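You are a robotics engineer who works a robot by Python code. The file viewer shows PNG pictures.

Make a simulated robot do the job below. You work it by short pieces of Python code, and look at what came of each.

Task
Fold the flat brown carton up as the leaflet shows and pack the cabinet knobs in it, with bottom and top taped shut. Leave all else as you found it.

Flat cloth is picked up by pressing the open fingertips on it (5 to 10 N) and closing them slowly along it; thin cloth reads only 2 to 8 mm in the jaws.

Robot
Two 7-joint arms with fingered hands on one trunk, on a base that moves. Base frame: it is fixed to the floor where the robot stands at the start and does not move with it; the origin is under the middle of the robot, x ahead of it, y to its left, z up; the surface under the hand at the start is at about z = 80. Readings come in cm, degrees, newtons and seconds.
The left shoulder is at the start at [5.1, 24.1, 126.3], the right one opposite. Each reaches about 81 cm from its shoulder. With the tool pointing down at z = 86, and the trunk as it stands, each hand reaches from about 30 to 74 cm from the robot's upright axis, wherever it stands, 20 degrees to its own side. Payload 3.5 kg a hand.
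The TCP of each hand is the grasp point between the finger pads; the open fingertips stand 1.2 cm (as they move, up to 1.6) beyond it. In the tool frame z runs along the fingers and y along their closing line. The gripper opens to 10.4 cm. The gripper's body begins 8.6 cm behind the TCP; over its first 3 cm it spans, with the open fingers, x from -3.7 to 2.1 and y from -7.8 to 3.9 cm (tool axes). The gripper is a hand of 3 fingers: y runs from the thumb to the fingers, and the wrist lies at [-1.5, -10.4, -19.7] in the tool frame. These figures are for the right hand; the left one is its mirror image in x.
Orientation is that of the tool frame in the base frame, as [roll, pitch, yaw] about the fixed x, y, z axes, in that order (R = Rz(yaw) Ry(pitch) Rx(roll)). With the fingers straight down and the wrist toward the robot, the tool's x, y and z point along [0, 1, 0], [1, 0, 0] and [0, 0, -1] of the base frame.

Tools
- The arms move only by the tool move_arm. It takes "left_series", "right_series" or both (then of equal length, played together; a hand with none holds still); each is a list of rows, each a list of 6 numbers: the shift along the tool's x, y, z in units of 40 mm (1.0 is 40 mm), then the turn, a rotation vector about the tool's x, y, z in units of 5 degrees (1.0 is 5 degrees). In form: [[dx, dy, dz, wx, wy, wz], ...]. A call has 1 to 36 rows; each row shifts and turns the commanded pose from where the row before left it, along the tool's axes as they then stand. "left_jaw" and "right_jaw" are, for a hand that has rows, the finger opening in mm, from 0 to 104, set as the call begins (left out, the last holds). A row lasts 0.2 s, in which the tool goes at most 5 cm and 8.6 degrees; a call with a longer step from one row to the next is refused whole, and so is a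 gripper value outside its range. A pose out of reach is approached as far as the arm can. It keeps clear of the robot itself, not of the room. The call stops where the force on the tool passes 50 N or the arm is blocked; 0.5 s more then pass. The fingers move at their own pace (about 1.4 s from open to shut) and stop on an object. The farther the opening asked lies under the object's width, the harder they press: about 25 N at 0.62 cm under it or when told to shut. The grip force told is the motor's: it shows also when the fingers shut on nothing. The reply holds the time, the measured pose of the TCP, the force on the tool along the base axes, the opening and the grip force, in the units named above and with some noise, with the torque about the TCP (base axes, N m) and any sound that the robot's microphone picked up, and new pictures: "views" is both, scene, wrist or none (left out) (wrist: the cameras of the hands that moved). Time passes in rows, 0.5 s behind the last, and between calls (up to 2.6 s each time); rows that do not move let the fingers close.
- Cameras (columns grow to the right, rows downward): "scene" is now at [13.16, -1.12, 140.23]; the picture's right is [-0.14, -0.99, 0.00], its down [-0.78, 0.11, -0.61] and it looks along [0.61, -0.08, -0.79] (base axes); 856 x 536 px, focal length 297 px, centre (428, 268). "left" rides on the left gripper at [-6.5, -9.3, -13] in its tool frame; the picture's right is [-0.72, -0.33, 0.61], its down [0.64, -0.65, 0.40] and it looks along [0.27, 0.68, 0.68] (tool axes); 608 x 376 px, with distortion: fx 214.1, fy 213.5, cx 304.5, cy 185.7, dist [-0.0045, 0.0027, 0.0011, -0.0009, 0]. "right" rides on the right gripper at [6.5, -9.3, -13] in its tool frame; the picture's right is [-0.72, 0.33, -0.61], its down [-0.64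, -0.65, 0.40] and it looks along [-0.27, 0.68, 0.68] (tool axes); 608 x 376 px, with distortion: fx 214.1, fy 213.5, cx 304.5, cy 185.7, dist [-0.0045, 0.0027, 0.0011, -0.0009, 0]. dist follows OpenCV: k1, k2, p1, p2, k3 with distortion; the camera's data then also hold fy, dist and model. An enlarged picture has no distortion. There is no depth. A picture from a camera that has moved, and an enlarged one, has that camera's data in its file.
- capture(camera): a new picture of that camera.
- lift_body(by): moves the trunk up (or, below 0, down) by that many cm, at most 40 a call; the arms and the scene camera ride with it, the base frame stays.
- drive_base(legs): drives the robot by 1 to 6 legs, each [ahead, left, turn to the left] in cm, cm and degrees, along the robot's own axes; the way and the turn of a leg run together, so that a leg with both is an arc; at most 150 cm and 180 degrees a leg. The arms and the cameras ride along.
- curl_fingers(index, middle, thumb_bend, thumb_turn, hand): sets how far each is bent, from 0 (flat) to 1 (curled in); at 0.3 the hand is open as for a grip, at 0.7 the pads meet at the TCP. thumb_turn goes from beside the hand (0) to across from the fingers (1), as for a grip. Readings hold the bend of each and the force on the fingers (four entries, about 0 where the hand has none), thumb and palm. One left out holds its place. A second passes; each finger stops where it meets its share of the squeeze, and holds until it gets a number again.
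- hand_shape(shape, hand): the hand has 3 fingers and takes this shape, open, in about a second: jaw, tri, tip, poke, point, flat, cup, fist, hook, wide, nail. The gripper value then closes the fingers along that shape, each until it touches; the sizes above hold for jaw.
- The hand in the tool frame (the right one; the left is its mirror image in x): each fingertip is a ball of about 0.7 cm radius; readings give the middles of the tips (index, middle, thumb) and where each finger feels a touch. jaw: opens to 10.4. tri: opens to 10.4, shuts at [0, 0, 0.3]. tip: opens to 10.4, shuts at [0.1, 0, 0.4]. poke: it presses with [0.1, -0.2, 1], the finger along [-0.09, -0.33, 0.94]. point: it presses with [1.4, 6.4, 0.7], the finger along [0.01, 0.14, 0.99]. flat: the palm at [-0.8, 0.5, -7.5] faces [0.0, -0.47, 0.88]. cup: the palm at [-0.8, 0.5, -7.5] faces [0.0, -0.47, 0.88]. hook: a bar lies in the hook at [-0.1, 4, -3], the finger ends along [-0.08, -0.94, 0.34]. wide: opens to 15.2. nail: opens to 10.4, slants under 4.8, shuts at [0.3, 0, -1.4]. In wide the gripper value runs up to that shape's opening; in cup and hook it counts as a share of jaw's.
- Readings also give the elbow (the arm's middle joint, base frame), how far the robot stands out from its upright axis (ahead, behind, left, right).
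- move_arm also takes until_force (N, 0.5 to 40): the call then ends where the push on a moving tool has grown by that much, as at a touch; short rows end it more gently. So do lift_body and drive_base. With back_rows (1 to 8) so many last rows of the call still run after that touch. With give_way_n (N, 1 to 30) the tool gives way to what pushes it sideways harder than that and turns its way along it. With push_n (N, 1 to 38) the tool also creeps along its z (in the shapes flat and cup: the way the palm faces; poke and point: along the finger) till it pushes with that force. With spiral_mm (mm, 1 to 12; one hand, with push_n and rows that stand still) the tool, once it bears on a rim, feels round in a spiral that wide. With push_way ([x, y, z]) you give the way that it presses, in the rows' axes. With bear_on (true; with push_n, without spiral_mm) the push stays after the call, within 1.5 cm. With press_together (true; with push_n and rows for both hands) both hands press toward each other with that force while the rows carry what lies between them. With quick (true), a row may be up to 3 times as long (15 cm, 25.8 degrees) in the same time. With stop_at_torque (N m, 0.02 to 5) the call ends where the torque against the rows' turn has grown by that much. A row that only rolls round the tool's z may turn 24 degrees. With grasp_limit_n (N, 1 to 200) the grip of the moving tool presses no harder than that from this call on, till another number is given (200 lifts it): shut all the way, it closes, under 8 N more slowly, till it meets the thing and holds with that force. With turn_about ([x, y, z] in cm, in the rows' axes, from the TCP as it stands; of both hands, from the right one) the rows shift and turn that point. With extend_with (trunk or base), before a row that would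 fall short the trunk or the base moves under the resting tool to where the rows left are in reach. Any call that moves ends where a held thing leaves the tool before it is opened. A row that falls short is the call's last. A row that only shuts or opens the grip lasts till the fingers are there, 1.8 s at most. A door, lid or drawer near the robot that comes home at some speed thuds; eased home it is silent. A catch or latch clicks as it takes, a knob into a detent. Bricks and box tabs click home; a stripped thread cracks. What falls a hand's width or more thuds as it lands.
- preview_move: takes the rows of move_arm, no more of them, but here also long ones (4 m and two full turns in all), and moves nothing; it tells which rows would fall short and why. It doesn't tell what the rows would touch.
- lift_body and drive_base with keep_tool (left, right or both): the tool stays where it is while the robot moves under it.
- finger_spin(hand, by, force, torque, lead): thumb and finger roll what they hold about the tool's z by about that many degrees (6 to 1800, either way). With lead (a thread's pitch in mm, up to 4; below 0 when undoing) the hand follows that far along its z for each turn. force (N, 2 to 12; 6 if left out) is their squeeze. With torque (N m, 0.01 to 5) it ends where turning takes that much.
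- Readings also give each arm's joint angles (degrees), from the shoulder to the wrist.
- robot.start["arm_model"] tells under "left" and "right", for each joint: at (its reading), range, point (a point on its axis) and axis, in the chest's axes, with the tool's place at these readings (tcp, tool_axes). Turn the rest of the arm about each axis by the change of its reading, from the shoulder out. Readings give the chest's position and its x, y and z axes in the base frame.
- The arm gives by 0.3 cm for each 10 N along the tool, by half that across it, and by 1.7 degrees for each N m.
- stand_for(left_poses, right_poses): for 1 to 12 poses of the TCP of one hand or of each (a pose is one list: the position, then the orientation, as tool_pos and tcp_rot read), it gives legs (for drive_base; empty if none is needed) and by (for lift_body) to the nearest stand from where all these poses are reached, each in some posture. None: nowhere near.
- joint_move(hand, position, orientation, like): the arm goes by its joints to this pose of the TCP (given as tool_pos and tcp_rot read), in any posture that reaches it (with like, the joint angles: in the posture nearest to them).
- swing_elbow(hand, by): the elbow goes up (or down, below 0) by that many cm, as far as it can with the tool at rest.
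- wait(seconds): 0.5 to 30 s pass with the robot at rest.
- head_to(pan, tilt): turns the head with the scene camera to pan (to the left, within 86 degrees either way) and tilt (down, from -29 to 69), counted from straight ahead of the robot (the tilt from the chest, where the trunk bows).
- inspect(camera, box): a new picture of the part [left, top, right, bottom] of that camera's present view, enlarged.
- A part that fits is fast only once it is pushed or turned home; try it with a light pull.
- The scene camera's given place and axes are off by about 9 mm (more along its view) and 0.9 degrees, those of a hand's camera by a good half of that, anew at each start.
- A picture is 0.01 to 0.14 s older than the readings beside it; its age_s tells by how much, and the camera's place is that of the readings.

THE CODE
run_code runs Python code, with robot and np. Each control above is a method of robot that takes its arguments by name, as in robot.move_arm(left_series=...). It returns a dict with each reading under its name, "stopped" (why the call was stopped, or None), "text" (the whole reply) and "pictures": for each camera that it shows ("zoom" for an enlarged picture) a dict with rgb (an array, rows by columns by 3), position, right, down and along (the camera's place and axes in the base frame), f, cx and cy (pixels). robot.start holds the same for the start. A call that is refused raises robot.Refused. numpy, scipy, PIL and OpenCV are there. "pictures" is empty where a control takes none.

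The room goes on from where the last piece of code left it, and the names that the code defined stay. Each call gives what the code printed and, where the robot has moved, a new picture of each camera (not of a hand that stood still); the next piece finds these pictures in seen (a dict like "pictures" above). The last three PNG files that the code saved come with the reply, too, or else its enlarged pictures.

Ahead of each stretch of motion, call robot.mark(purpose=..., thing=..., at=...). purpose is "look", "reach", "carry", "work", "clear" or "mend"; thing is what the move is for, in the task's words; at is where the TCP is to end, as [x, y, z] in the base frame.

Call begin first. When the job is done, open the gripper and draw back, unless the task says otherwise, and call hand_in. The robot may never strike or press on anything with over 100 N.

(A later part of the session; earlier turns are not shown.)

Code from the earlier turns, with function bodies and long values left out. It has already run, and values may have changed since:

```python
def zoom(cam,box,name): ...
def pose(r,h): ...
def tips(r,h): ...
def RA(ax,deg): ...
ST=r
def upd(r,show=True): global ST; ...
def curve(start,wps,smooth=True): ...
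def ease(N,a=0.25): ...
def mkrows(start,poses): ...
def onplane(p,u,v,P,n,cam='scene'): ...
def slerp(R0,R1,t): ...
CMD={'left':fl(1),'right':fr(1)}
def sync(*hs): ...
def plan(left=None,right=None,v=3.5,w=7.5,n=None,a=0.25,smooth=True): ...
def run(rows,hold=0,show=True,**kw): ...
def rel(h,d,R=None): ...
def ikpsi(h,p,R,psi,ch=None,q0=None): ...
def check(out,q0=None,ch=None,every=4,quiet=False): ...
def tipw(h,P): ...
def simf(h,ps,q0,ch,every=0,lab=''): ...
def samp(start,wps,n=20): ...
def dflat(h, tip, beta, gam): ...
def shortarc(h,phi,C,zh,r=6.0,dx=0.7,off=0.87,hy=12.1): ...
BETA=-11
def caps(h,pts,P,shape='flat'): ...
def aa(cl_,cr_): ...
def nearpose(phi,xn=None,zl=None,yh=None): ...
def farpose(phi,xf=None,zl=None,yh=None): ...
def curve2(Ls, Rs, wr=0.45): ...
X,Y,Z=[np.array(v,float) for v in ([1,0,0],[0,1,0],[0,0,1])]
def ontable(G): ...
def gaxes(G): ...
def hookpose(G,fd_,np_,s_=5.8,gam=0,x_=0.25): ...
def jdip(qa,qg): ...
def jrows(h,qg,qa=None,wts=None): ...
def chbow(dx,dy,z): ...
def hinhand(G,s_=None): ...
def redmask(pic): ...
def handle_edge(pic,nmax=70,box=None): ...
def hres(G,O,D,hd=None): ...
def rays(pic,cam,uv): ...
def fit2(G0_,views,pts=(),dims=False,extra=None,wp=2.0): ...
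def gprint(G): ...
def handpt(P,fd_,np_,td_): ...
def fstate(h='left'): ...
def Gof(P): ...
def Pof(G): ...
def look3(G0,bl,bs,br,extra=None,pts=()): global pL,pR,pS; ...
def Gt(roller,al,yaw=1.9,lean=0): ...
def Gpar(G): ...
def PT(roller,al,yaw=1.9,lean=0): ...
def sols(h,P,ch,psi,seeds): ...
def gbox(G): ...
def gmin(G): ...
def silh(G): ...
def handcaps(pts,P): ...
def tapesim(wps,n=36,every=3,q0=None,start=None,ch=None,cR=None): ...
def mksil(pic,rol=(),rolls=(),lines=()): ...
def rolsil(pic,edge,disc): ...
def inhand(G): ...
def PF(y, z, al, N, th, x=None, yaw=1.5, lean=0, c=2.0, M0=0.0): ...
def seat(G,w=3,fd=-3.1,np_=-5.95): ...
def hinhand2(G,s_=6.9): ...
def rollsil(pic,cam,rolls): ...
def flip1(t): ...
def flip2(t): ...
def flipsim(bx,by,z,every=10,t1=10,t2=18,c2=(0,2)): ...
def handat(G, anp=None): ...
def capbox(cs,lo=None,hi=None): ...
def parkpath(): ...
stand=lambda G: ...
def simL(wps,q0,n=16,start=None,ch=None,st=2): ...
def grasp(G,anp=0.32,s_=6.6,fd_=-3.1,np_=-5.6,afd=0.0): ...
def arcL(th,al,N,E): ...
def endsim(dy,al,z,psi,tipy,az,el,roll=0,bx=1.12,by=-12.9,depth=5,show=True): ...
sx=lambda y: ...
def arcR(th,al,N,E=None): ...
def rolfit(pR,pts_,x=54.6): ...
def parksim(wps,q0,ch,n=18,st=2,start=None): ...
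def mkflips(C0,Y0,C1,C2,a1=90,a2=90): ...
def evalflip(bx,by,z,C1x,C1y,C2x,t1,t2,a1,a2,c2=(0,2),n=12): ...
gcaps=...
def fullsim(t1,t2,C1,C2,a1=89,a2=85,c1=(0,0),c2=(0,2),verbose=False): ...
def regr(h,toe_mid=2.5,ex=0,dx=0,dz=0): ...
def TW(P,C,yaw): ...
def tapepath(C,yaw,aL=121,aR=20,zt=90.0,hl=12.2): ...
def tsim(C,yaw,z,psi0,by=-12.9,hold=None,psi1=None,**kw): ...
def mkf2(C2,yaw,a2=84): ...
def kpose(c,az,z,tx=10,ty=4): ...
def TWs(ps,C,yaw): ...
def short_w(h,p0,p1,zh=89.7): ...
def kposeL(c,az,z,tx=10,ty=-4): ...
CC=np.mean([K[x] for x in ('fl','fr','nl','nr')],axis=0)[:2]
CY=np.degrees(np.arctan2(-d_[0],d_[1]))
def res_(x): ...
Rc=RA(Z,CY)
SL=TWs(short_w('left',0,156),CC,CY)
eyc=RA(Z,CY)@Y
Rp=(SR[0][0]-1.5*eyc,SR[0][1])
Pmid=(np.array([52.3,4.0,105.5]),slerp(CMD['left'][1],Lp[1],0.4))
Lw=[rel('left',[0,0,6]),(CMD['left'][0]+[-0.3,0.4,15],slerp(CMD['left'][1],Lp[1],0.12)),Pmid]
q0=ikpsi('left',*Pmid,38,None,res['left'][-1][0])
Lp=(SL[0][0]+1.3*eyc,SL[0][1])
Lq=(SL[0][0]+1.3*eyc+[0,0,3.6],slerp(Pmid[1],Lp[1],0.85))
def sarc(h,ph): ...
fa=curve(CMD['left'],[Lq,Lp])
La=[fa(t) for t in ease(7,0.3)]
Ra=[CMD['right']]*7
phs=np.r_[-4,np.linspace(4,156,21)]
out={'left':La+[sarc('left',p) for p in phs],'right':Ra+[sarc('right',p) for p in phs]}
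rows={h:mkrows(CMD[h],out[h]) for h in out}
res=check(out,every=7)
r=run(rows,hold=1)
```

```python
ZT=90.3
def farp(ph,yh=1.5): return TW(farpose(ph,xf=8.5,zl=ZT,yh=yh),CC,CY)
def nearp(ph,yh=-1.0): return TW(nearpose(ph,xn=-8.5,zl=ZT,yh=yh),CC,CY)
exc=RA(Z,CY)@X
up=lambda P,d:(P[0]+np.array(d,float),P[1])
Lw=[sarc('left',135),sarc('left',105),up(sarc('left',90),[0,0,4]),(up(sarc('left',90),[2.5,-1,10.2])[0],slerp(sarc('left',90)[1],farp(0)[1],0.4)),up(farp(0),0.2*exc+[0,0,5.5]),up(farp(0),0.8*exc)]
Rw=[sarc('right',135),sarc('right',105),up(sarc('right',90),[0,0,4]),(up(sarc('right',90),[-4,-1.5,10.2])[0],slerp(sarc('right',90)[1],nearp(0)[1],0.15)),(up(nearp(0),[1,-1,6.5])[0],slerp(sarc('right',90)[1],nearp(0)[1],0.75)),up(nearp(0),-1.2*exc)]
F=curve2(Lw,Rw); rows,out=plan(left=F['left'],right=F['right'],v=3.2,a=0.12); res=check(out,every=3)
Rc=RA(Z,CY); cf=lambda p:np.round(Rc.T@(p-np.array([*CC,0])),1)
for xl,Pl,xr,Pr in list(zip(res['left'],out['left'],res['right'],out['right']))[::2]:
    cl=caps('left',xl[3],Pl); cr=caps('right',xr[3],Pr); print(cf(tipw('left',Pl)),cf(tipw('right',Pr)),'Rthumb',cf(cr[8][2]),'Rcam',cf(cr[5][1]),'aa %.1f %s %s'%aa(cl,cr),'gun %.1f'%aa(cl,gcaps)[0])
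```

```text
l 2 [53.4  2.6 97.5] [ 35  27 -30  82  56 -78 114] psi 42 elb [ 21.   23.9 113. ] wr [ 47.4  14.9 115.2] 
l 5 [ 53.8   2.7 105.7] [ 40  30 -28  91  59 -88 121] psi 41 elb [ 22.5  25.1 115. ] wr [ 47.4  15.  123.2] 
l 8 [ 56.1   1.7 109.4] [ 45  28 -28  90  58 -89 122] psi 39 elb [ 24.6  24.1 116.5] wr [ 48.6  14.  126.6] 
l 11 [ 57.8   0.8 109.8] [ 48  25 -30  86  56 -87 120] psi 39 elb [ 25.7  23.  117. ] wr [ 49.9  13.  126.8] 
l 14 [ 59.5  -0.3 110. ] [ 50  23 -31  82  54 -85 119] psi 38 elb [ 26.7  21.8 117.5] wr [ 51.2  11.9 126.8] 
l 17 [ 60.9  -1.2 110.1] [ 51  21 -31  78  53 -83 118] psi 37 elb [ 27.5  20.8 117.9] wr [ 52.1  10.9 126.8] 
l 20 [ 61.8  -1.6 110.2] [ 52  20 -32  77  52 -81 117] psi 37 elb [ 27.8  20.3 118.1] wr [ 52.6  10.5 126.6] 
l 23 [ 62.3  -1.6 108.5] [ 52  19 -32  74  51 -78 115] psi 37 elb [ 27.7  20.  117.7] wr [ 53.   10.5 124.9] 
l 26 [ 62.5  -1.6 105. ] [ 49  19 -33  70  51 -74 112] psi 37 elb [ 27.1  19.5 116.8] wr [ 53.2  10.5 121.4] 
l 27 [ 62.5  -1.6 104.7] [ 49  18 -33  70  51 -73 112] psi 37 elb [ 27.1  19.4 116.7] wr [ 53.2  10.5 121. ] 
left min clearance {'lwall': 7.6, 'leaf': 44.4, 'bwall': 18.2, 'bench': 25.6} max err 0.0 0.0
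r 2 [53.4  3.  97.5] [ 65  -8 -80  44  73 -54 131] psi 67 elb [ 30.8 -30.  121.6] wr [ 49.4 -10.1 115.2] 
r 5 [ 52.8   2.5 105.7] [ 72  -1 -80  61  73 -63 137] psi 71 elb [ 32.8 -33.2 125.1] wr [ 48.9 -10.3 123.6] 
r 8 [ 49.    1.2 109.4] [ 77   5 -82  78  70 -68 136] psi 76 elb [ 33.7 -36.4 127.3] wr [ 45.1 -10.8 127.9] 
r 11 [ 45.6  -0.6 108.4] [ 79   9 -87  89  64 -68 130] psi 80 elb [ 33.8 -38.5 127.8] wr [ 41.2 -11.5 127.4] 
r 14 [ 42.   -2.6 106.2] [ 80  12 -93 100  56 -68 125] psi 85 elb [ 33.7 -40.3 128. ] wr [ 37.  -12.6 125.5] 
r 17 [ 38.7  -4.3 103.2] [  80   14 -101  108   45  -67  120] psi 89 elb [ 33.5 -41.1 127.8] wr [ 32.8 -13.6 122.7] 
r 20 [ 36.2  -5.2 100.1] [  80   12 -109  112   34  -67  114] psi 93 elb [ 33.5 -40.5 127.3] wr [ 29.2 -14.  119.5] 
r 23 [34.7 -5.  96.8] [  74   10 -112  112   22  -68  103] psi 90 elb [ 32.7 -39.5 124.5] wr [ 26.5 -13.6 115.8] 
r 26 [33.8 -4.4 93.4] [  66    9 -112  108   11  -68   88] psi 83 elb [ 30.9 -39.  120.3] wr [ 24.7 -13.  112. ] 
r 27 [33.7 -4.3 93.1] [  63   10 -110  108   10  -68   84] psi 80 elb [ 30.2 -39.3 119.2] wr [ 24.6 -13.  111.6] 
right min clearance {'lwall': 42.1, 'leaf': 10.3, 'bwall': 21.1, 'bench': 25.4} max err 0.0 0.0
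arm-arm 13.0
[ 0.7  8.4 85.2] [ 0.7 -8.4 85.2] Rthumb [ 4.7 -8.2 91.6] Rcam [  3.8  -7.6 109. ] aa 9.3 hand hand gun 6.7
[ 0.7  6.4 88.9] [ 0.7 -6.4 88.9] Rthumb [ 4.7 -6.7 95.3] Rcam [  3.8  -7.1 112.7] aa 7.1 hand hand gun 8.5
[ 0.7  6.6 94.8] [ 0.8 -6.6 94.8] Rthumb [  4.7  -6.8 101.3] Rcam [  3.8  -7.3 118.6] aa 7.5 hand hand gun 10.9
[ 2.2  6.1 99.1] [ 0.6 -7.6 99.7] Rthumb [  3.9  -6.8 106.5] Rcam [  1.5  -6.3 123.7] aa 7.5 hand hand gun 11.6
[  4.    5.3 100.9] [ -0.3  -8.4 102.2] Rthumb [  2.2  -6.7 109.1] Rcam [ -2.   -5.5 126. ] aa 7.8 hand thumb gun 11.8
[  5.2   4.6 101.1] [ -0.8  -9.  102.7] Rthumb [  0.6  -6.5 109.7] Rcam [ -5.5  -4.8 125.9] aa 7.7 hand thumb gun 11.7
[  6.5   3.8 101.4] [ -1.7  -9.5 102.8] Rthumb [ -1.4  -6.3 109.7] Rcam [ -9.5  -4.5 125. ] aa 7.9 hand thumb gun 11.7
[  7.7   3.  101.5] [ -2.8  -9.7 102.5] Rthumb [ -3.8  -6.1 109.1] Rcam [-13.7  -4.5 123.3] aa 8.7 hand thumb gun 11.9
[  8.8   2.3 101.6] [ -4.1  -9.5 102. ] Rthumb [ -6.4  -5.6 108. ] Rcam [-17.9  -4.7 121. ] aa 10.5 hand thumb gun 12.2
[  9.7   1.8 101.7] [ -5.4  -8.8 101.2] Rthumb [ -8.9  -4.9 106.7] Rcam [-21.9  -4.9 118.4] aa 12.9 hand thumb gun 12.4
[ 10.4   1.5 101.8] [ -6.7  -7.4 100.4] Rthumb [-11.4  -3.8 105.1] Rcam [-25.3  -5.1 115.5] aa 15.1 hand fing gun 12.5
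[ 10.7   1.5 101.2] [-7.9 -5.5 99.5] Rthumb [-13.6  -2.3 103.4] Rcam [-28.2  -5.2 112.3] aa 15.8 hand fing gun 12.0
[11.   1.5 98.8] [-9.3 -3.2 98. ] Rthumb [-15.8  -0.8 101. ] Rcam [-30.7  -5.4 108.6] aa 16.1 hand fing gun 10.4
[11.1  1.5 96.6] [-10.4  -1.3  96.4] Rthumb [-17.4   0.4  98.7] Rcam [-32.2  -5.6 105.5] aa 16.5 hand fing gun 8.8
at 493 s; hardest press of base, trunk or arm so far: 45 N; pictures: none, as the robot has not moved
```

```python
Rw=[sarc('right',135),sarc('right',105),up(sarc('right',90),[0,0,4]),(up(sarc('right',90),[-5,-1.5,10.2])[0],slerp(sarc('right',90)[1],nearp(0)[1],0.15)),(up(nearp(0),[-1.8,-1,7.0])[0],slerp(sarc('right',90)[1],nearp(0)[1],0.82)),up(nearp(0),-1.5*exc)]
F=curve2(Lw,Rw); rows,out=plan(left=F['left'],right=F['right'],v=3.2,a=0.12); res=check(out,quiet=True)
print([cf(tipw('right',P)).tolist() for P in out['right'][-11:]])
ok=all((cf(tipw('right',P))[2]>100.0) or (cf(tipw('right',P))[0]<-9.7) for P in out['right'][10:])
print(ok)
if ok:
    robot.mark(purpose='reach',thing='long top flaps',at=[float(x) for x in np.round(out['left'][-1][0],1)])
    r=run(rows)
    pC=zoom('scene',[260,215,460,345],'z.png')
```

```text
left min clearance {'lwall': 7.6, 'leaf': 44.4, 'bwall': 18.2, 'bench': 25.6} max err 0.0 0.0
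right min clearance {'lwall': 42.1, 'leaf': 10.0, 'bwall': 21.1, 'bench': 25.4} max err 0.0 0.0
arm-arm 13.0
[[-7.7, -8.3, 103.2], [-8.4, -7.8, 102.9], [-9.0, -7.3, 102.6], [-9.5, -6.6, 102.2], [-9.8, -5.8, 101.8], [-10.0, -4.9, 101.3], [-10.2, -4.0, 100.3], [-10.5, -3.0, 98.9], [-10.7, -2.0, 97.6], [-10.8, -1.3, 96.6], [-10.9, -1.0, 96.2]]
True
t 499.7 stopped: None
  L [62.64, -1.66, 104.63] [-117.4, 21.8, -175.3] F [0.8, 0.4, -0.6] M [0.01, 0.02, -0.01] gap 0.01 grip 0.0 ff [0.0, 0.0, 0.1, 0.0, 0.0, 0.0] 
     q [48.8, 17.9, -32.0, 69.2, 49.8, -73.8, 111.1] elb [26.9, 19.33, 116.93]
  R [33.36, -4.44, 93.12] [174.0, -0.1, 126.5] F [-0.1, -0.2, 0.5] M [-0.02, 0.01, -0.02] gap 0.0 grip 0.2 ff [0.0, 0.0, 0.0, 0.1, 0.0, 0.0] 
     q [68.9, 7.0, -116.7, 107.7, 11.3, -66.9, 92.5] elb [31.72, -38.09, 121.76]
  chest [2.32, -12.79, 134.99] [0.9992, 0.0037, -0.0409] out [67.1, 24.0, 39.1, 31.8] base [1.12, -12.91, 0.0]
  >> left joints allow a turn about the tool's z of: [70.0, -40.0]
  >> right joints allow a turn about the tool's z of: [110.0, -130.0]
  >> hardest press of base, trunk or arm so far: 45 N
  >> stops so far: 1
at 500 s; hardest press of base, trunk or arm so far: 45 N; pictures: scene, right, left, z.png
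```

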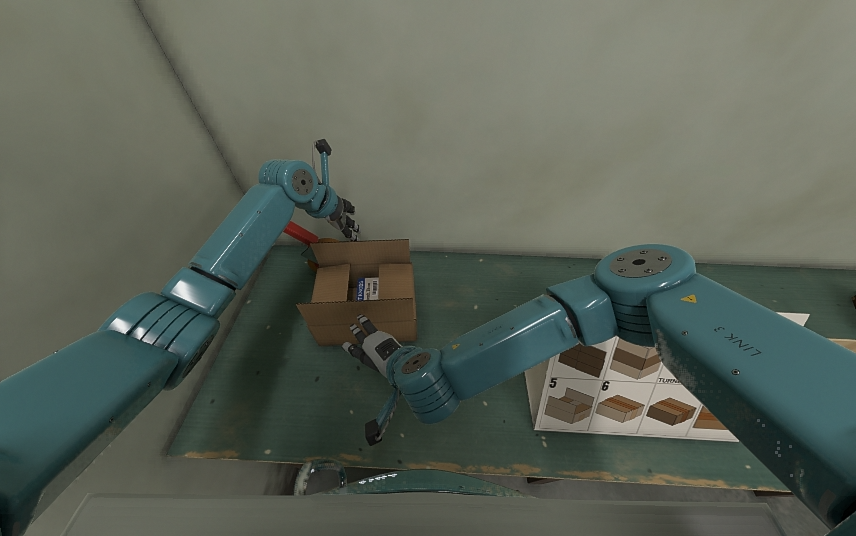

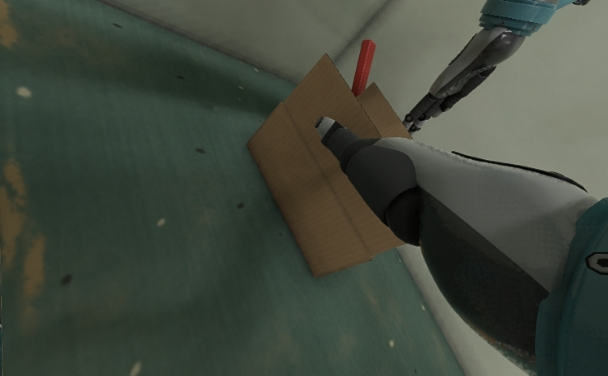

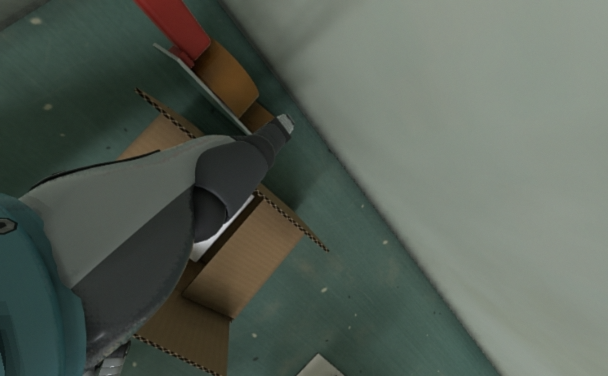

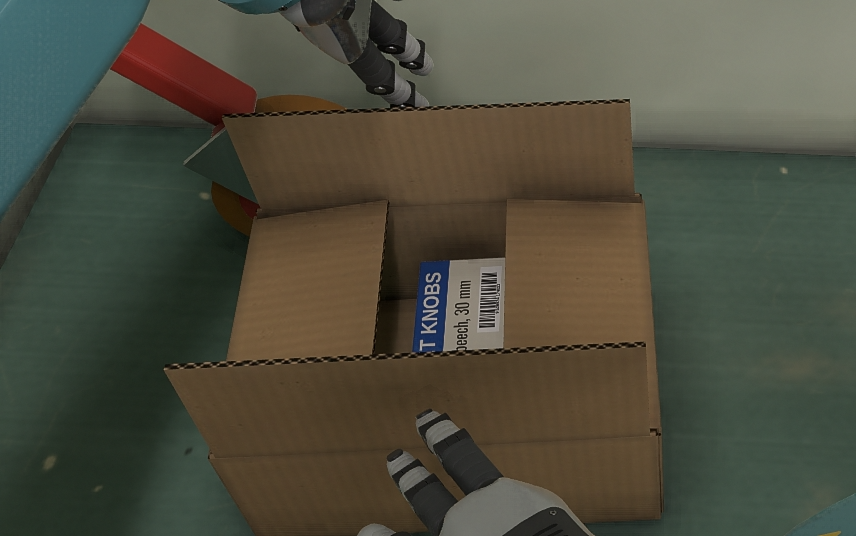

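```python
phs=np.linspace(0,90,17)
FL=[farp(p) for p in phs]; FR=[nearp(p) for p in phs]
for psi in (30,40):
    q0=ikpsi('right',*CMD['right'],psi); print(psi,np.round(q0[0]),np.round(q0[3][3],1)); simf('right',FR,q0[0],None,every=8)
simf('left',FL,None,None,every=8)
```

```text
30 [ 24.  10. -71. 108.  -3. -71.  40.] [ 16.3 -39.5 107.2]
     r [38.8 -2.9 91.3] [ 34   9 -80  96  -7 -62  58] psi 43 elb [ 20.7 -38.8 109.5] wr [ 27.3 -11.6 108.4]
     r [42.6 -1.3 86.5] [ 30   2 -78  76 -25 -50  71] psi 39 elb [ 18.9 -35.2 108.4] wr [ 28.4  -9.7 101.7]
     r [42.8 -1.2 85.7] [ 29   1 -78  73 -28 -48  74] psi 38 elb [ 18.6 -34.5 108.3] wr [ 28.4  -9.4 100.6] {} 
40 [ 31.  12. -78. 108.  -0. -71.  49.] [ 19.6 -40.4 108.9]
     r [38.8 -2.9 91.3] [ 34   9 -79  96  -7 -62  57] psi 43 elb [ 20.6 -38.8 109.4] wr [ 27.3 -11.6 108.4]
     r [42.6 -1.3 86.5] [ 30   2 -78  76 -25 -50  71] psi 38 elb [ 18.8 -35.1 108.3] wr [ 28.4  -9.7 101.7]
     r [42.8 -1.2 85.7] [ 29   1 -78  73 -28 -48  73] psi 37 elb [ 18.5 -34.5 108.2] wr [ 28.4  -9.4 100.6] {} 
     l [ 57.9  -1.9 103.7] [ 43  21 -32  81  51 -80 118] psi 37 elb [ 24.8  20.7 114.8] wr [ 50.1  10.3 120.8]
     l [ 57.7  -2.  100.2] [ 44  19 -32  71  53 -80 115] psi 36 elb [ 25.4  19.5 114.9] wr [ 51.7  10.4 117.9]
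     l [57.9 -1.9 99.8] [ 45  18 -32  69  53 -80 114] psi 36 elb [ 25.8  19.2 115.1] wr [ 52.2  10.4 117.6] {}
at 500 s; hardest press of base, trunk or arm so far: 45 N; pictures: none, as the robot has not moved
```

```python
r=upd(robot.swing_elbow(hand='right',by=-13.0),False); print(r['right_elbow'],r['right_joint angles'])
phs=np.r_[0,90*ease(19,0.2)]
out={'left':[farp(p) for p in phs],'right':[nearp(p) for p in phs]}
rows={h:mkrows(CMD[h],out[h]) for h in out}
robot.mark(purpose='work',thing='long top flaps',at=[float(x) for x in np.round(out['right'][-1][0],1)])
r=run(rows,hold=2)
print(cf(tipw('left',pose(ST,'left'))),cf(tipw('right',pose(ST,'right'))),[cf(x) for x in tips(ST,'left')],[cf(x) for x in tips(ST,'right')])
pC=zoom('scene',[260,215,460,345],'z.png')
```

```text
[19.3, -40.28, 108.73] [30.3, 11.9, -77.3, 107.8, -0.6, -71.0, 48.1]
t 506.2 stopped: None
  L [59.03, -1.08, 102.05] [-123.6, 15.7, -179.3] F [24.8, 14.1, 36.9] M [3.54, -1.51, -1.78] gap 9.58 grip 0.1 ff [0.0, 46.5, 0.0, 0.0, 0.0, 0.1] 
     q [48.3, 19.2, -35.3, 70.9, 49.5, -80.6, 112.8] elb [26.54, 19.72, 116.25]
  R [39.78, -0.47, 85.83] [156.1, -4.5, 114.6] F [-36.5, -15.2, 24.2] M [1.89, -5.57, -0.64] gap 0.0 grip 0.0 ff [0.1, 44.7, 0.0, 0.1, 0.0, 0.0] 
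     q [21.4, 1.6, -73.8, 76.1, -38.4, -44.5, 77.7] elb [15.38, -35.0, 106.73]
  chest [1.79, -13.18, 134.93] [0.9993, 0.0039, -0.036] out [63.7, 24.0, 39.7, 30.2] base [1.12, -12.91, 0.0]
  >> left_mean force: [24.58, 12.32, 37.55]
  >> left_touch: [-, [-0.27, 7.99, -4.22], -]
  >> right_mean force: [-36.52, -15.59, 22.82]
  >> right_touch: [-, [-1.23, 12.47, -4.48], -]
  >> left joints allow a turn about the tool's z of: [70.0, -40.0]
  >> right joints allow a turn about the tool's z of: [10.0, -120.0]
  >> hardest press of base, trunk or arm so far: 45 N
  >> stops so far: 1
[ 7.   3.1 94.3] [-4.7 -0.6 91.8] [array([ 9.3,  1.8, 96.3]), array([ 9.4,  2.9, 95.3]), array([ 10.5,   2.4, 101. ])] [array([-6.7,  1.1, 91.7]), array([-4.4, -0.8, 94.9]), array([-11.7,   2.1,  92.8])]
at 506 s; hardest press of base, trunk or arm so far: 45 N; pictures: scene, right, left, z.png
```

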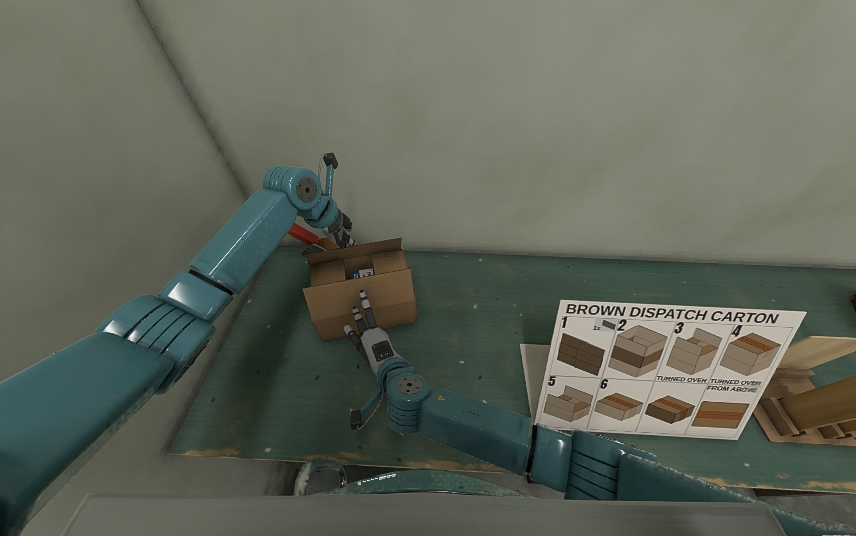

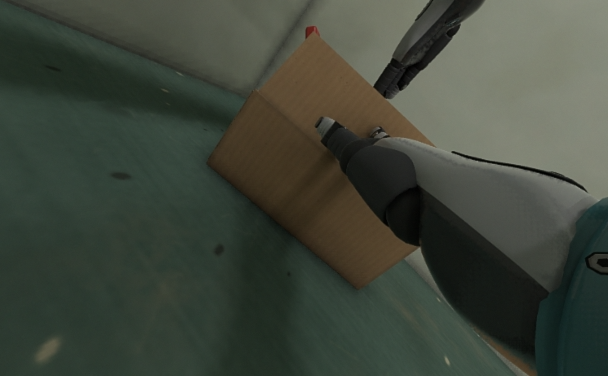

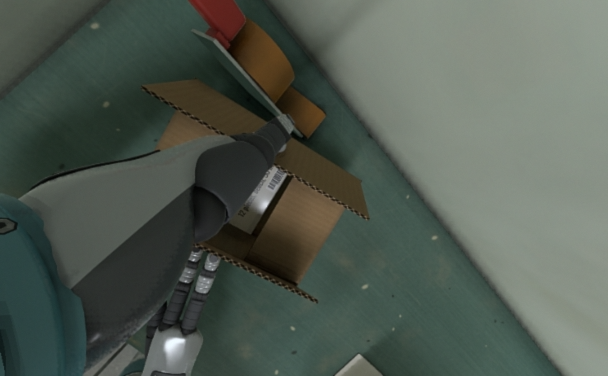

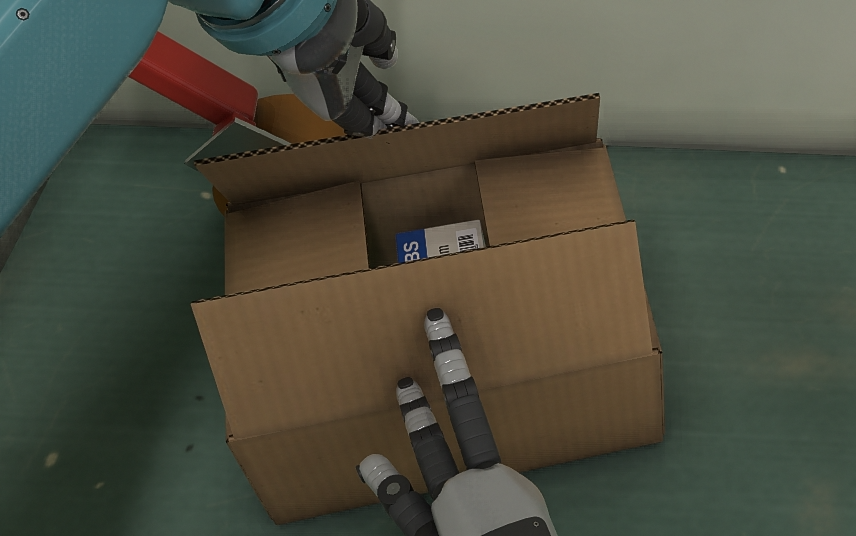

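```python
robot.mark(purpose='mend',thing='long top flaps',at=[float(x) for x in np.round(nearp(20)[0],1)])
Lb=up(farp(0),1.5*exc+[0,0,1.0]); Rb_=nearp(12)
Lw=[up(farp(45),2.5*exc),Lb]; Rw=[nearp(45),Rb_]
F=curve2(Lw,Rw); rows,out=plan(left=F['left'],right=F['right'],v=1.5,w=4,a=0.15); res=check(out,quiet=True)
print([round(aa(caps('left',x[3],P),gcaps)[0],1) for x,P in zip(res['left'],out['left'])])
r=run(rows,hold=2)
pC=zoom('scene',[260,215,460,345],'z.png')
```

```text
left min clearance {'lwall': 13.3, 'leaf': 43.2, 'bwall': 17.6, 'bench': 28.7} max err 0.0 0.0
right min clearance {'lwall': 42.7, 'leaf': 12.3, 'bwall': 42.2, 'bench': 15.3} max err 0.0 0.0
arm-arm 18.1
[np.float64(8.5), np.float64(8.5), np.float64(8.5), np.float64(8.5), np.float64(8.5), np.float64(8.6), np.float64(8.7), np.float64(8.9), np.float64(9.1)]
t 508.9 stopped: None
  L [63.32, -1.56, 105.69] [-117.4, 22.1, -175.1] F [0.8, -0.5, 1.0] M [-0.02, 0.01, 0.01] gap 0.01 grip 0.1 ff [0.0, 0.0, 0.0, 0.1, 0.0, 0.0] 
     q [50.6, 17.5, -31.9, 68.1, 50.0, -74.5, 111.1] elb [27.73, 18.97, 117.34]
  R [35.91, -3.76, 92.92] [172.0, 0.1, 125.2] F [-1.4, 0.1, 1.0] M [0.02, -0.01, 0.05] gap 0.0 grip 0.0 ff [0.0, 1.0, 0.1, 0.0, 0.0, 0.1] 
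     q [31.0, 10.4, -75.6, 103.3, -1.6, -67.7, 47.9] elb [19.49, -39.7, 108.77]
  chest [2.52, -13.06, 135.06] [0.9991, 0.0037, -0.0411] out [67.7, 24.0, 38.9, 32.5] base [1.12, -12.91, 0.0]
  >> left_mean force: [0.32, -0.03, 0.15]
  >> right_mean force: [-0.65, -0.53, -0.2]
  >> right_touch: [-, [-1.49, 11.28, -1.69], -]
  >> left joints allow a turn about the tool's z of: [70.0, -40.0]
  >> right joints allow a turn about the tool's z of: [40.0, -160.0]
  >> hardest press of base, trunk or arm so far: 45 N
  >> stops so far: 1
at 509 s; hardest press of base, trunk or arm so far: 45 N; pictures: scene, right, left, z.png
```

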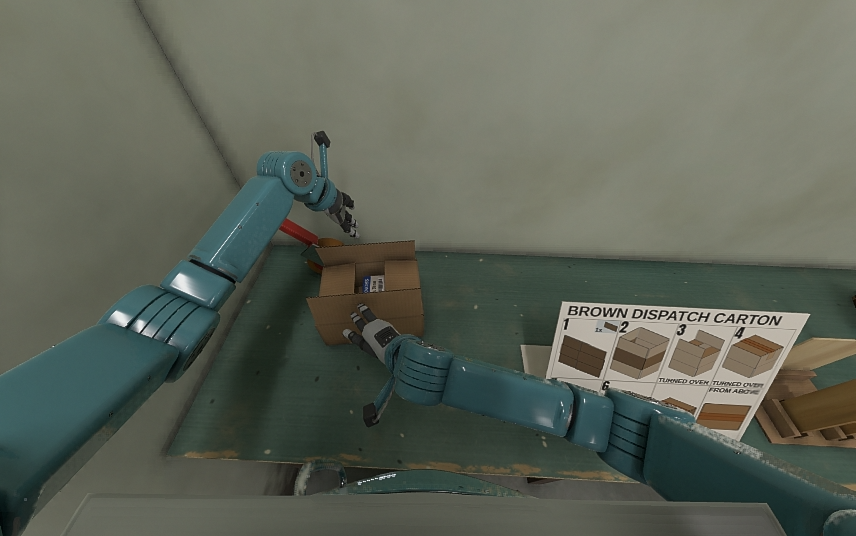

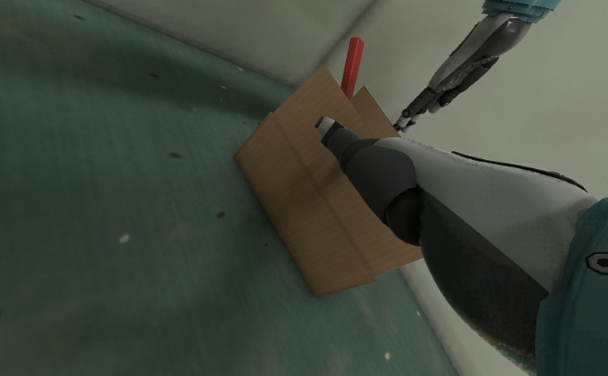

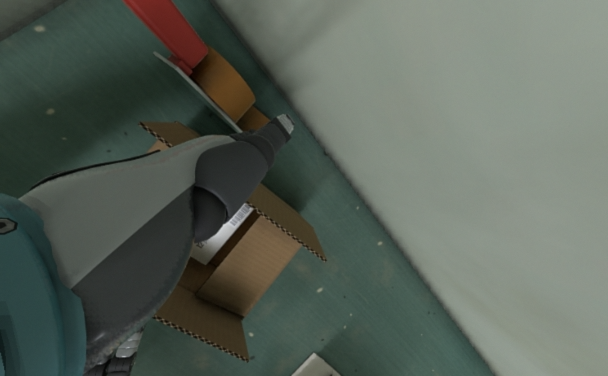

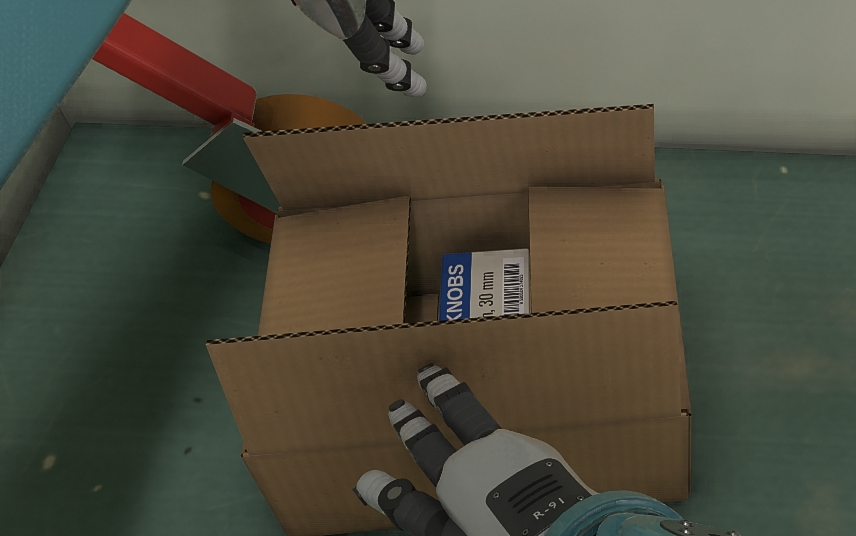

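```python
K={nm:onplane(pC,u,v,[0,0,z],Z) for nm,(u,v,z) in dict(cl=(243,455,90),cr=(690,413,90),fcl=(278,212,90),fcr=(662,183,90),br=(688,499,80)).items()}
for k_,v in K.items(): print(k_,np.round(v,2))
CC=np.mean([K[x] for x in ('cl','cr','fcl','fcr')],axis=0)[:2]; d_=K['cl']+K['fcl']-K['cr']-K['fcr']; CY=np.degrees(np.arctan2(-d_[0],d_[1])); print(CC,CY)
Rc=RA(Z,CY); exc=Rc@X; eyc=Rc@Y
cf=lambda p:np.round(Rc.T@(p-np.array([*CC,0])),1)
for nm,(u,v) in dict(Ltip=(410,196),Rtip=(528,186)).items(): print(nm,cf(onplane(pC,u,v,np.array([*CC,0])+8.0*exc,exc)))
for nm,(u,v) in dict(nl=(206,342),nr=(677,302),fl=(243,134),fr=(654,104)).items(): print(nm,cf(onplane(pC,u,v,[0,0,98.4],Z)))
pL=zoom('left',[120,100,360,376],'zl.png')
```

```text
cl [43.6  12.36 90.  ]
cr [ 46.78 -11.89  90.  ]
fcl [60.67 14.52 90.  ]
fcr [63.75 -9.63 90.  ]
br [ 46.47 -11.78  80.  ]
[53.7   1.34] 7.367608863459002
Ltip [ 8.   3.7 91.3]
Rtip [ 8.  -3.7 91.4]
nl [-6.8 11.9 98.4]
nr [ -6.8 -11.7  98.4]
fl [ 7.5 11.9 98.4]
fr [  7.5 -11.8  98.4]
at 509 s; hardest press of base, trunk or arm so far: 45 N; pictures: zl.png
```

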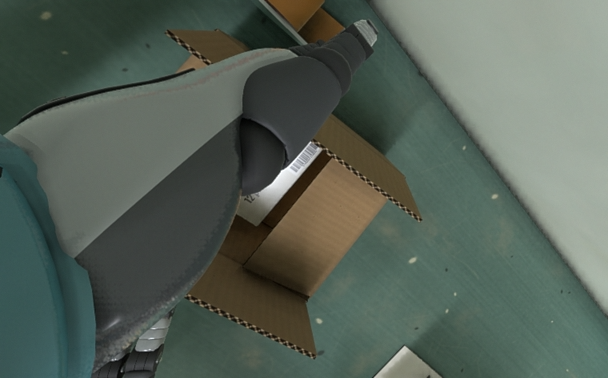

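```python
def sarc(h,ph,beta=-8): return TW(dflat(h,shortarc(h,ph,np.zeros(2),89.7,r=np.interp(ph,[70,120],[5.3,5.8]),dx=1.0),beta,np.interp(ph,[110,165],[1,-4])),CC,CY)
L90,R90=sarc('left',78),sarc('right',78)
Lw=[up(CMD['left'],[-0.5,0,4.3]),(up(L90,[2.5,-1,9.3])[0],slerp(CMD['left'][1],L90[1],0.6)),up(L90,[0,0,5]),L90]
Rw=[(up(CMD['right'],[-0.8,-0.6,6.5])[0],slerp(CMD['right'][1],R90[1],0.15)),(up(R90,[-6,-1.5,9.6])[0],slerp(CMD['right'][1],R90[1],0.8)),up(R90,[0,0,5.5]),R90]
F=curve2(Lw,Rw); rows,out=plan(left=F['left'],right=F['right'],v=3.2,a=0.12)
phs=np.linspace(78,170,12)[1:]
out={h:out[h]+[sarc(h,p) for p in phs] for h in out}; res=check(out,every=4); print(len(out['left']))
for xl,Pl,xr,Pr in list(zip(res['left'],out['left'],res['right'],out['right']))[::2]:
    cl=caps('left',xl[3],Pl); cr=caps('right',xr[3],Pr); print(cf(tipw('left',Pl)),cf(tipw('right',Pr)),'Rthumb',cf(cr[8][2]),'Rhand',cf(cr[4][2]),'aa %.1f %s %s'%aa(cl,cr))
```

```text
l 3 [ 62.7  -1.5 110. ] [ 52  19 -31  74  51 -81 115] psi 36 elb [ 28.2  19.6 118.3] wr [ 53.4  10.6 126.4] 
l 7 [ 61.1  -1.  109.9] [ 51  21 -30  77  53 -84 118] psi 36 elb [ 27.7  20.4 118. ] wr [ 52.6  11.1 126.7] 
l 11 [ 58.8   0.1 109.8] [ 49  23 -29  83  55 -88 121] psi 37 elb [ 26.6  21.7 117.3] wr [ 51.1  12.2 127. ] 
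l 15 [ 56.2   1.2 109.1] [ 46  26 -28  88  57 -92 124] psi 37 elb [ 25.3  23.  116.5] wr [ 49.5  13.3 126.7] 
l 19 [ 54.6   1.9 101.5] [ 39  26 -28  83  56 -86 120] psi 39 elb [ 22.9  23.  114.1] wr [ 48.9  14.  119.4] 
l 23 [54.6  1.3 97.9] [ 37  24 -30  79  55 -81 117] psi 38 elb [ 22.5  22.  113.3] wr [ 49.   13.4 115.8] 
l 27 [54.5  2.  94.4] [ 36  23 -31  74  52 -77 115] psi 39 elb [ 22.2  21.6 112.8] wr [ 49.   13.4 112.9] 
l 31 [54.2  4.3 92.2] [ 35  24 -32  71  52 -76 112] psi 41 elb [ 21.8  22.1 112.8] wr [ 48.8  14.9 111.1] 
left min clearance {'lwall': 9.1, 'leaf': 44.5, 'bwall': 17.6, 'bench': 24.9} max err 0.0 0.0
r 3 [35.3 -4.4 99.6] [ 41  10 -75 113  11 -85  69] psi 45 elb [ 23.8 -39.8 111.7] wr [ 26.9 -12.8 118.6] 
r 7 [ 38.2  -3.5 105.1] [ 50   8 -69 109  29 -92  93] psi 49 elb [ 27.8 -38.4 115.5] wr [ 32.1 -12.3 124.7] 
r 11 [ 44.1  -1.7 108.9] [ 61   5 -65  93  47 -89 113] psi 53 elb [ 31.1 -37.  120.2] wr [ 40.2 -11.8 128.5] 
r 15 [ 50.7   0.1 109.5] [ 69   1 -67  71  64 -78 127] psi 59 elb [ 32.8 -35.  124. ] wr [ 48.  -11.9 128.2] 
r 19 [ 54.7   1.  101.7] [ 68  -6 -73  44  76 -63 124] psi 63 elb [ 31.9 -31.  123.4] wr [ 52.3 -12.2 119.6] 
r 23 [54.6  1.6 97.9] [ 65 -12 -73  32  76 -59 117] psi 61 elb [ 30.8 -28.3 122.6] wr [ 52.2 -11.6 115.8] 
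r 27 [54.7  0.9 94.4] [ 64 -16 -74  22  77 -56 111] psi 61 elb [ 29.8 -26.1 122.3] wr [ 51.8 -11.6 112.8] ERR 0.5 0.2
r 31 [55.  -1.4 92.2] [ 66 -23 -71   2  81 -53  96] psi -120 elb [ 28.8 -22.7 123.7] wr [ 52.  -13.4 111.3] ERR 0.5 1.4
right min clearance {'lwall': 43.3, 'leaf': 9.6, 'bwall': 17.8, 'bench': 22.6} max err 1.7 1.5
arm-arm 12.8
32
[11.5  2.4 97.9] [-8.5  0.5 96.9] Rthumb [-15.4   2.8  99.1] Rhand [-20.1  -5.2 102.3] aa 15.8 hand fing
[ 11.2   2.5 101.1] [ -8.4  -1.6 100.3] Rthumb [-14.6   1.5 103.4] Rhand [-20.2  -6.  106.6] aa 15.4 hand fing
[ 10.6   2.6 101.6] [ -7.9  -3.8 102.2] Rthumb [-13.    0.  106.3] Rhand [-19.5  -6.6 109.6] aa 14.2 hand fing
[  9.6   3.  101.5] [ -6.6  -5.6 103.3] Rthumb [-10.3  -1.5 108.5] Rhand [-17.5  -7.1 112. ] aa 12.7 hand thumb
[  8.4   3.6 101.4] [ -5.   -7.1 104. ] Rthumb [ -7.1  -2.9 110. ] Rhand [-14.8  -7.4 114.1] aa 9.5 hand thumb
[  7.1   4.3 101.3] [ -3.3  -8.  104.3] Rthumb [ -3.8  -4.2 110.8] Rhand [-11.7  -7.6 115.5] aa 7.6 hand thumb
[  5.7   5.  101.2] [ -1.9  -8.4 103.9] Rthumb [ -0.8  -5.4 110.7] Rhand [ -8.6  -7.8 116.2] aa 7.5 hand thumb
[  4.2   5.7 101. ] [ -1.   -8.4 102.9] Rthumb [  1.6  -6.4 109.8] Rhand [ -5.8  -7.9 116.1] aa 8.0 hand thumb
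[ 2.2  6.6 99.3] [  0.9  -7.7 100.4] Rthumb [  4.5  -6.9 107. ] Rhand [ -2.3  -7.8 114.1] aa 8.1 hand hand
[ 1.   7.  95.7] [ 1.  -7.  96.2] Rthumb [  5.3  -7.3 102.4] Rhand [ -0.8  -7.7 110.1] aa 8.3 hand hand
[ 1.   7.  91.7] [ 1.  -7.  91.7] Rthumb [ 5.3 -7.3 97.9] Rhand [ -0.8  -7.7 105.6] aa 8.3 hand hand
[ 1.   6.5 90.1] [ 1.  -6.5 90.1] Rthumb [ 5.3 -6.7 96.3] Rhand [ -0.8  -7.2 104. ] aa 7.2 hand hand
[ 1.   6.5 88.4] [ 1.  -6.5 88.4] Rthumb [ 5.3 -6.7 94.6] Rhand [ -0.8  -7.2 102.3] aa 7.1 hand hand
[ 1.   7.  86.8] [ 1.  -7.  86.8] Rthumb [ 5.3 -7.1 93. ] Rhand [ -0.8  -7.3 100.7] aa 7.5 hand hand
[ 1.   8.1 85.5] [ 1.  -8.1 85.5] Rthumb [ 5.3 -7.9 91.7] Rhand [-0.8 -8.  99.4] aa 8.8 hand hand
[ 1.   9.4 84.5] [ 1.  -9.4 84.5] Rthumb [ 5.3 -9.2 90.7] Rhand [-0.8 -9.  98.4] aa 10.9 hand hand
at 509 s; hardest press of base, trunk or arm so far: 45 N; pictures: none, as the robot has not moved
```

```python
BT={'left':-9,'right':-14}
L90,R90=sarc('left',78,BT['left']),sarc('right',78,BT['right'])
Lw=[up(CMD['left'],[-0.5,0,4.3]),(up(L90,[2.5,-1,9.3])[0],slerp(CMD['left'][1],L90[1],0.6)),up(L90,[0,0,5]),L90]
Rw=[(up(CMD['right'],[-1.2,-0.6,6.5])[0],slerp(CMD['right'][1],R90[1],0.15)),(up(R90,[-6,-1.5,9.6])[0],slerp(CMD['right'][1],R90[1],0.8)),up(R90,[0,0,5.5]),R90]
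F=curve2(Lw,Rw); rows,out=plan(left=F['left'],right=F['right'],v=3.2,a=0.12)
out={h:out[h]+[sarc(h,p,BT[h]) for p in phs] for h in out}; res=check(out,every=31)
rows={h:mkrows(CMD[h],out[h]) for h in out}
o=robot.preview_move(left_series=rows['left'],right_series=rows['right']); print(o['text'],len(rows['left']))
if 'every row is in reach' in o['text']:
    robot.mark(purpose='mend',thing='short top flaps',at=[float(x) for x in np.round(out['left'][-1][0],1)])
    r=run(rows,hold=2)
    print([cf(x) for x in tips(ST,'left')],[cf(x) for x in tips(ST,'right')])
```

```text
l 30 [54.2  3.6 92.5] [ 35  24 -32  73  51 -75 113] psi 41 elb [ 21.6  22.1 112.6] wr [ 48.4  14.2 111.4] 
l 31 [54.1  4.3 92.2] [ 35  25 -32  73  51 -75 112] psi 41 elb [ 21.4  22.4 112.6] wr [ 48.3  14.9 111. ] 
left min clearance {'lwall': 9.0, 'leaf': 44.4, 'bwall': 17.6, 'bench': 24.8} max err 0.0 0.0
r 30 [54.  -0.8 92.5] [ 60  -7 -78  40  67 -52 122] psi 63 elb [ 29.9 -30.6 119.5] wr [ 49.6 -12.8 110.9] 
r 31 [54.1 -1.5 92.1] [ 59  -6 -78  40  67 -52 122] psi 64 elb [ 29.9 -31.1 119.4] wr [ 49.7 -13.4 110.5] 
right min clearance {'lwall': 43.8, 'leaf': 9.6, 'bwall': 20.7, 'bench': 22.6} max err 0.0 0.0
arm-arm 12.9
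every row is in reach
left fingertips at the last pose, as now bent (base frame): [[55.5, 11.7, 85.7], [53.4, 11.7, 84.3], [57.6, 11.8, 90.6]]
right fingertips at the last pose, as now bent (base frame): [[57.7, -7.7, 85.8], [56.0, -8.4, 84.1], [59.4, -7.8, 90.8]] 32
t 516.2 stopped: None
  L [54.11, 4.18, 92.16] [-121.8, 8.9, -173.4] F [0.7, -4.7, 1.7] M [-0.13, 0.0, 0.03] gap 0.01 grip 0.1 ff [0.0, 5.3, 0.0, 0.0, 0.0, 0.0] 
     q [35.2, 24.7, -32.4, 71.9, 51.7, -74.4, 112.1] elb [21.53, 22.31, 112.7]
  R [53.9, -1.08, 92.14] [-121.9, -13.9, 8.5] F [-0.4, 6.7, -0.7] M [0.29, 0.03, 0.02] gap 0.0 grip 0.1 ff [0.0, 6.3, 0.0, 0.0, 0.0, 0.1] 
     q [61.5, -6.2, -83.7, 39.0, 73.1, -49.0, 121.6] elb [29.98, -30.92, 120.07]
  chest [2.36, -12.98, 135.14] [0.9992, 0.0038, -0.0406] out [59.7, 24.0, 42.6, 29.8] base [1.12, -12.91, 0.0]
  >> left_mean force: [0.46, -3.35, 1.62]
  >> left_touch: [-, [1.12, 9.91, -3.71], -]
  >> right_mean force: [-0.44, 2.79, 1.12]
  >> right_touch: [-, [-1.07, 8.08, -6.01], -]
  >> left joints allow a turn about the tool's z of: [70.0, -40.0]
  >> right joints allow a turn about the tool's z of: [10.0, -100.0]
  >> hardest press of base, trunk or arm so far: 45 N
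  >> stops so far: 1
[array([ 3.1,  9.9, 85.6]), array([ 1. , 10.2, 84.1]), array([ 5.2,  9.7, 90.4])] [array([ 2.8, -9.2, 85.7]), array([ 0.8, -9.7, 84.2]), array([ 4.4, -9.4, 90.8])]
at 516 s; hardest press of base, trunk or arm so far: 45 N; pictures: scene, right, left
```

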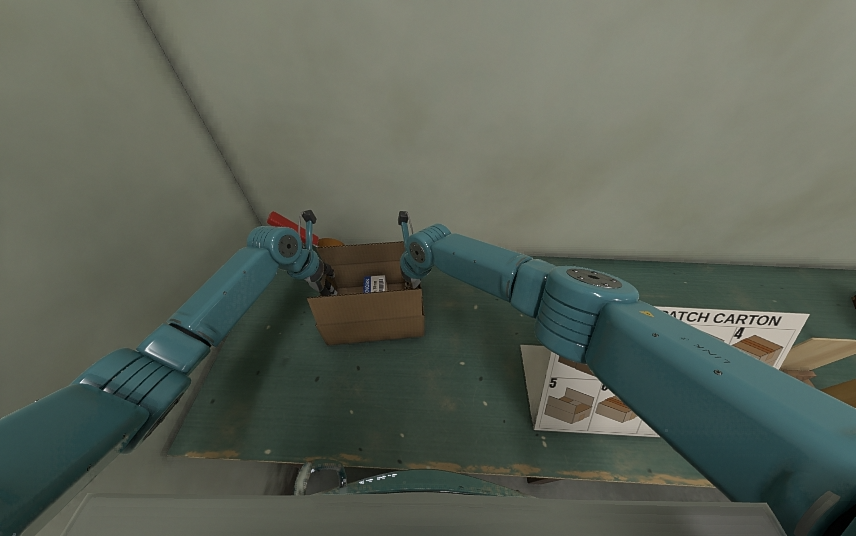

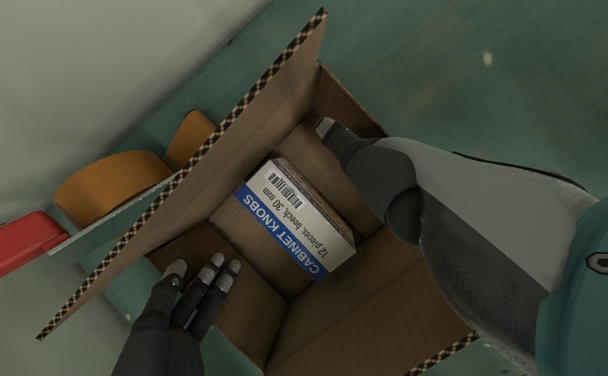

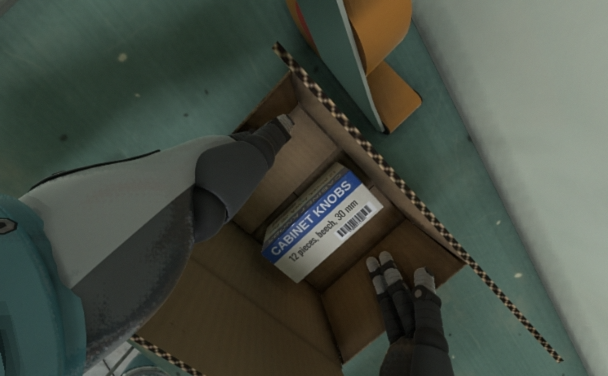

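```python
def sarc2(h,ph,gam): return TW(dflat(h,shortarc(h,ph,np.zeros(2),89.7,r=6.1,dx=1.0),BT[h],gam),CC,CY)
out={'left':[sarc2('left',170.5,-6),sarc2('left',171,-8)],'right':[sarc2('right',171.5,-6),sarc2('right',173,-8)]}
r=run({h:mkrows(CMD[h],out[h]) for h in out},hold=2,show=False)
print(r['left_ft_force'],r['right_ft_force'],r['left_touch'],r['right_touch'],[cf(x) for x in tips(ST,'left')[:2]],[cf(x) for x in tips(ST,'right')[:2]])
out={h:[sarc(h,p,BT[h]) for p in (160,145,130,115,100,85,75)] for h in out}
for h in out: out[h][-1]=up(out[h][-2],[0,0,2.2])
r=run({h:mkrows(CMD[h],out[h]) for h in out})
pC=zoom('scene',[280,225,450,335],'z.png')
```

```text
[1.1, -5.0, 1.3] [-0.3, 4.1, 0.5] [None, [1.1, 8.17, -6.16], None] [None, [-1.15, 9.83, -3.69], None] [array([ 3.1,  9.9, 85.2]), array([ 1. ,  9.9, 83.9])] [array([ 2.8, -9.5, 85.3]), array([  1. , -10.2,  83.7])]
t 519.9 stopped: None
  L [54.48, 1.68, 101.99] [-117.6, 8.8, -172.3] F [0.2, -0.1, 0.9] M [-0.02, -0.02, -0.01] gap 0.01 grip 0.1 ff [0.0, 0.1, 0.0, 0.1, 0.1, 0.0] 
     q [39.2, 26.4, -29.8, 84.6, 56.1, -85.0, 121.7] elb [22.64, 23.08, 114.68]
  R [53.84, 1.36, 101.74] [-117.1, -14.1, 7.4] F [-1.0, 0.3, -0.7] M [0.0, 0.02, 0.04] gap 0.0 grip 0.0 ff [0.0, 0.0, 0.0, 0.0, 0.1, 0.0] 
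     q [68.8, -0.4, -81.9, 56.6, 74.1, -55.4, 133.2] elb [32.56, -33.74, 123.34]
  chest [2.39, -12.99, 135.09] [0.9992, 0.0037, -0.041] out [59.6, 24.0, 43.6, 29.4] base [1.12, -12.91, 0.0]
  >> left joints allow a turn about the tool's z of: [80.0, -60.0]
  >> right joints allow a turn about the tool's z of: [20.0, -130.0]
  >> hardest press of base, trunk or arm so far: 45 N
  >> stops so far: 1
at 520 s; hardest press of base, trunk or arm so far: 45 N; pictures: scene, right, left, z.png
```

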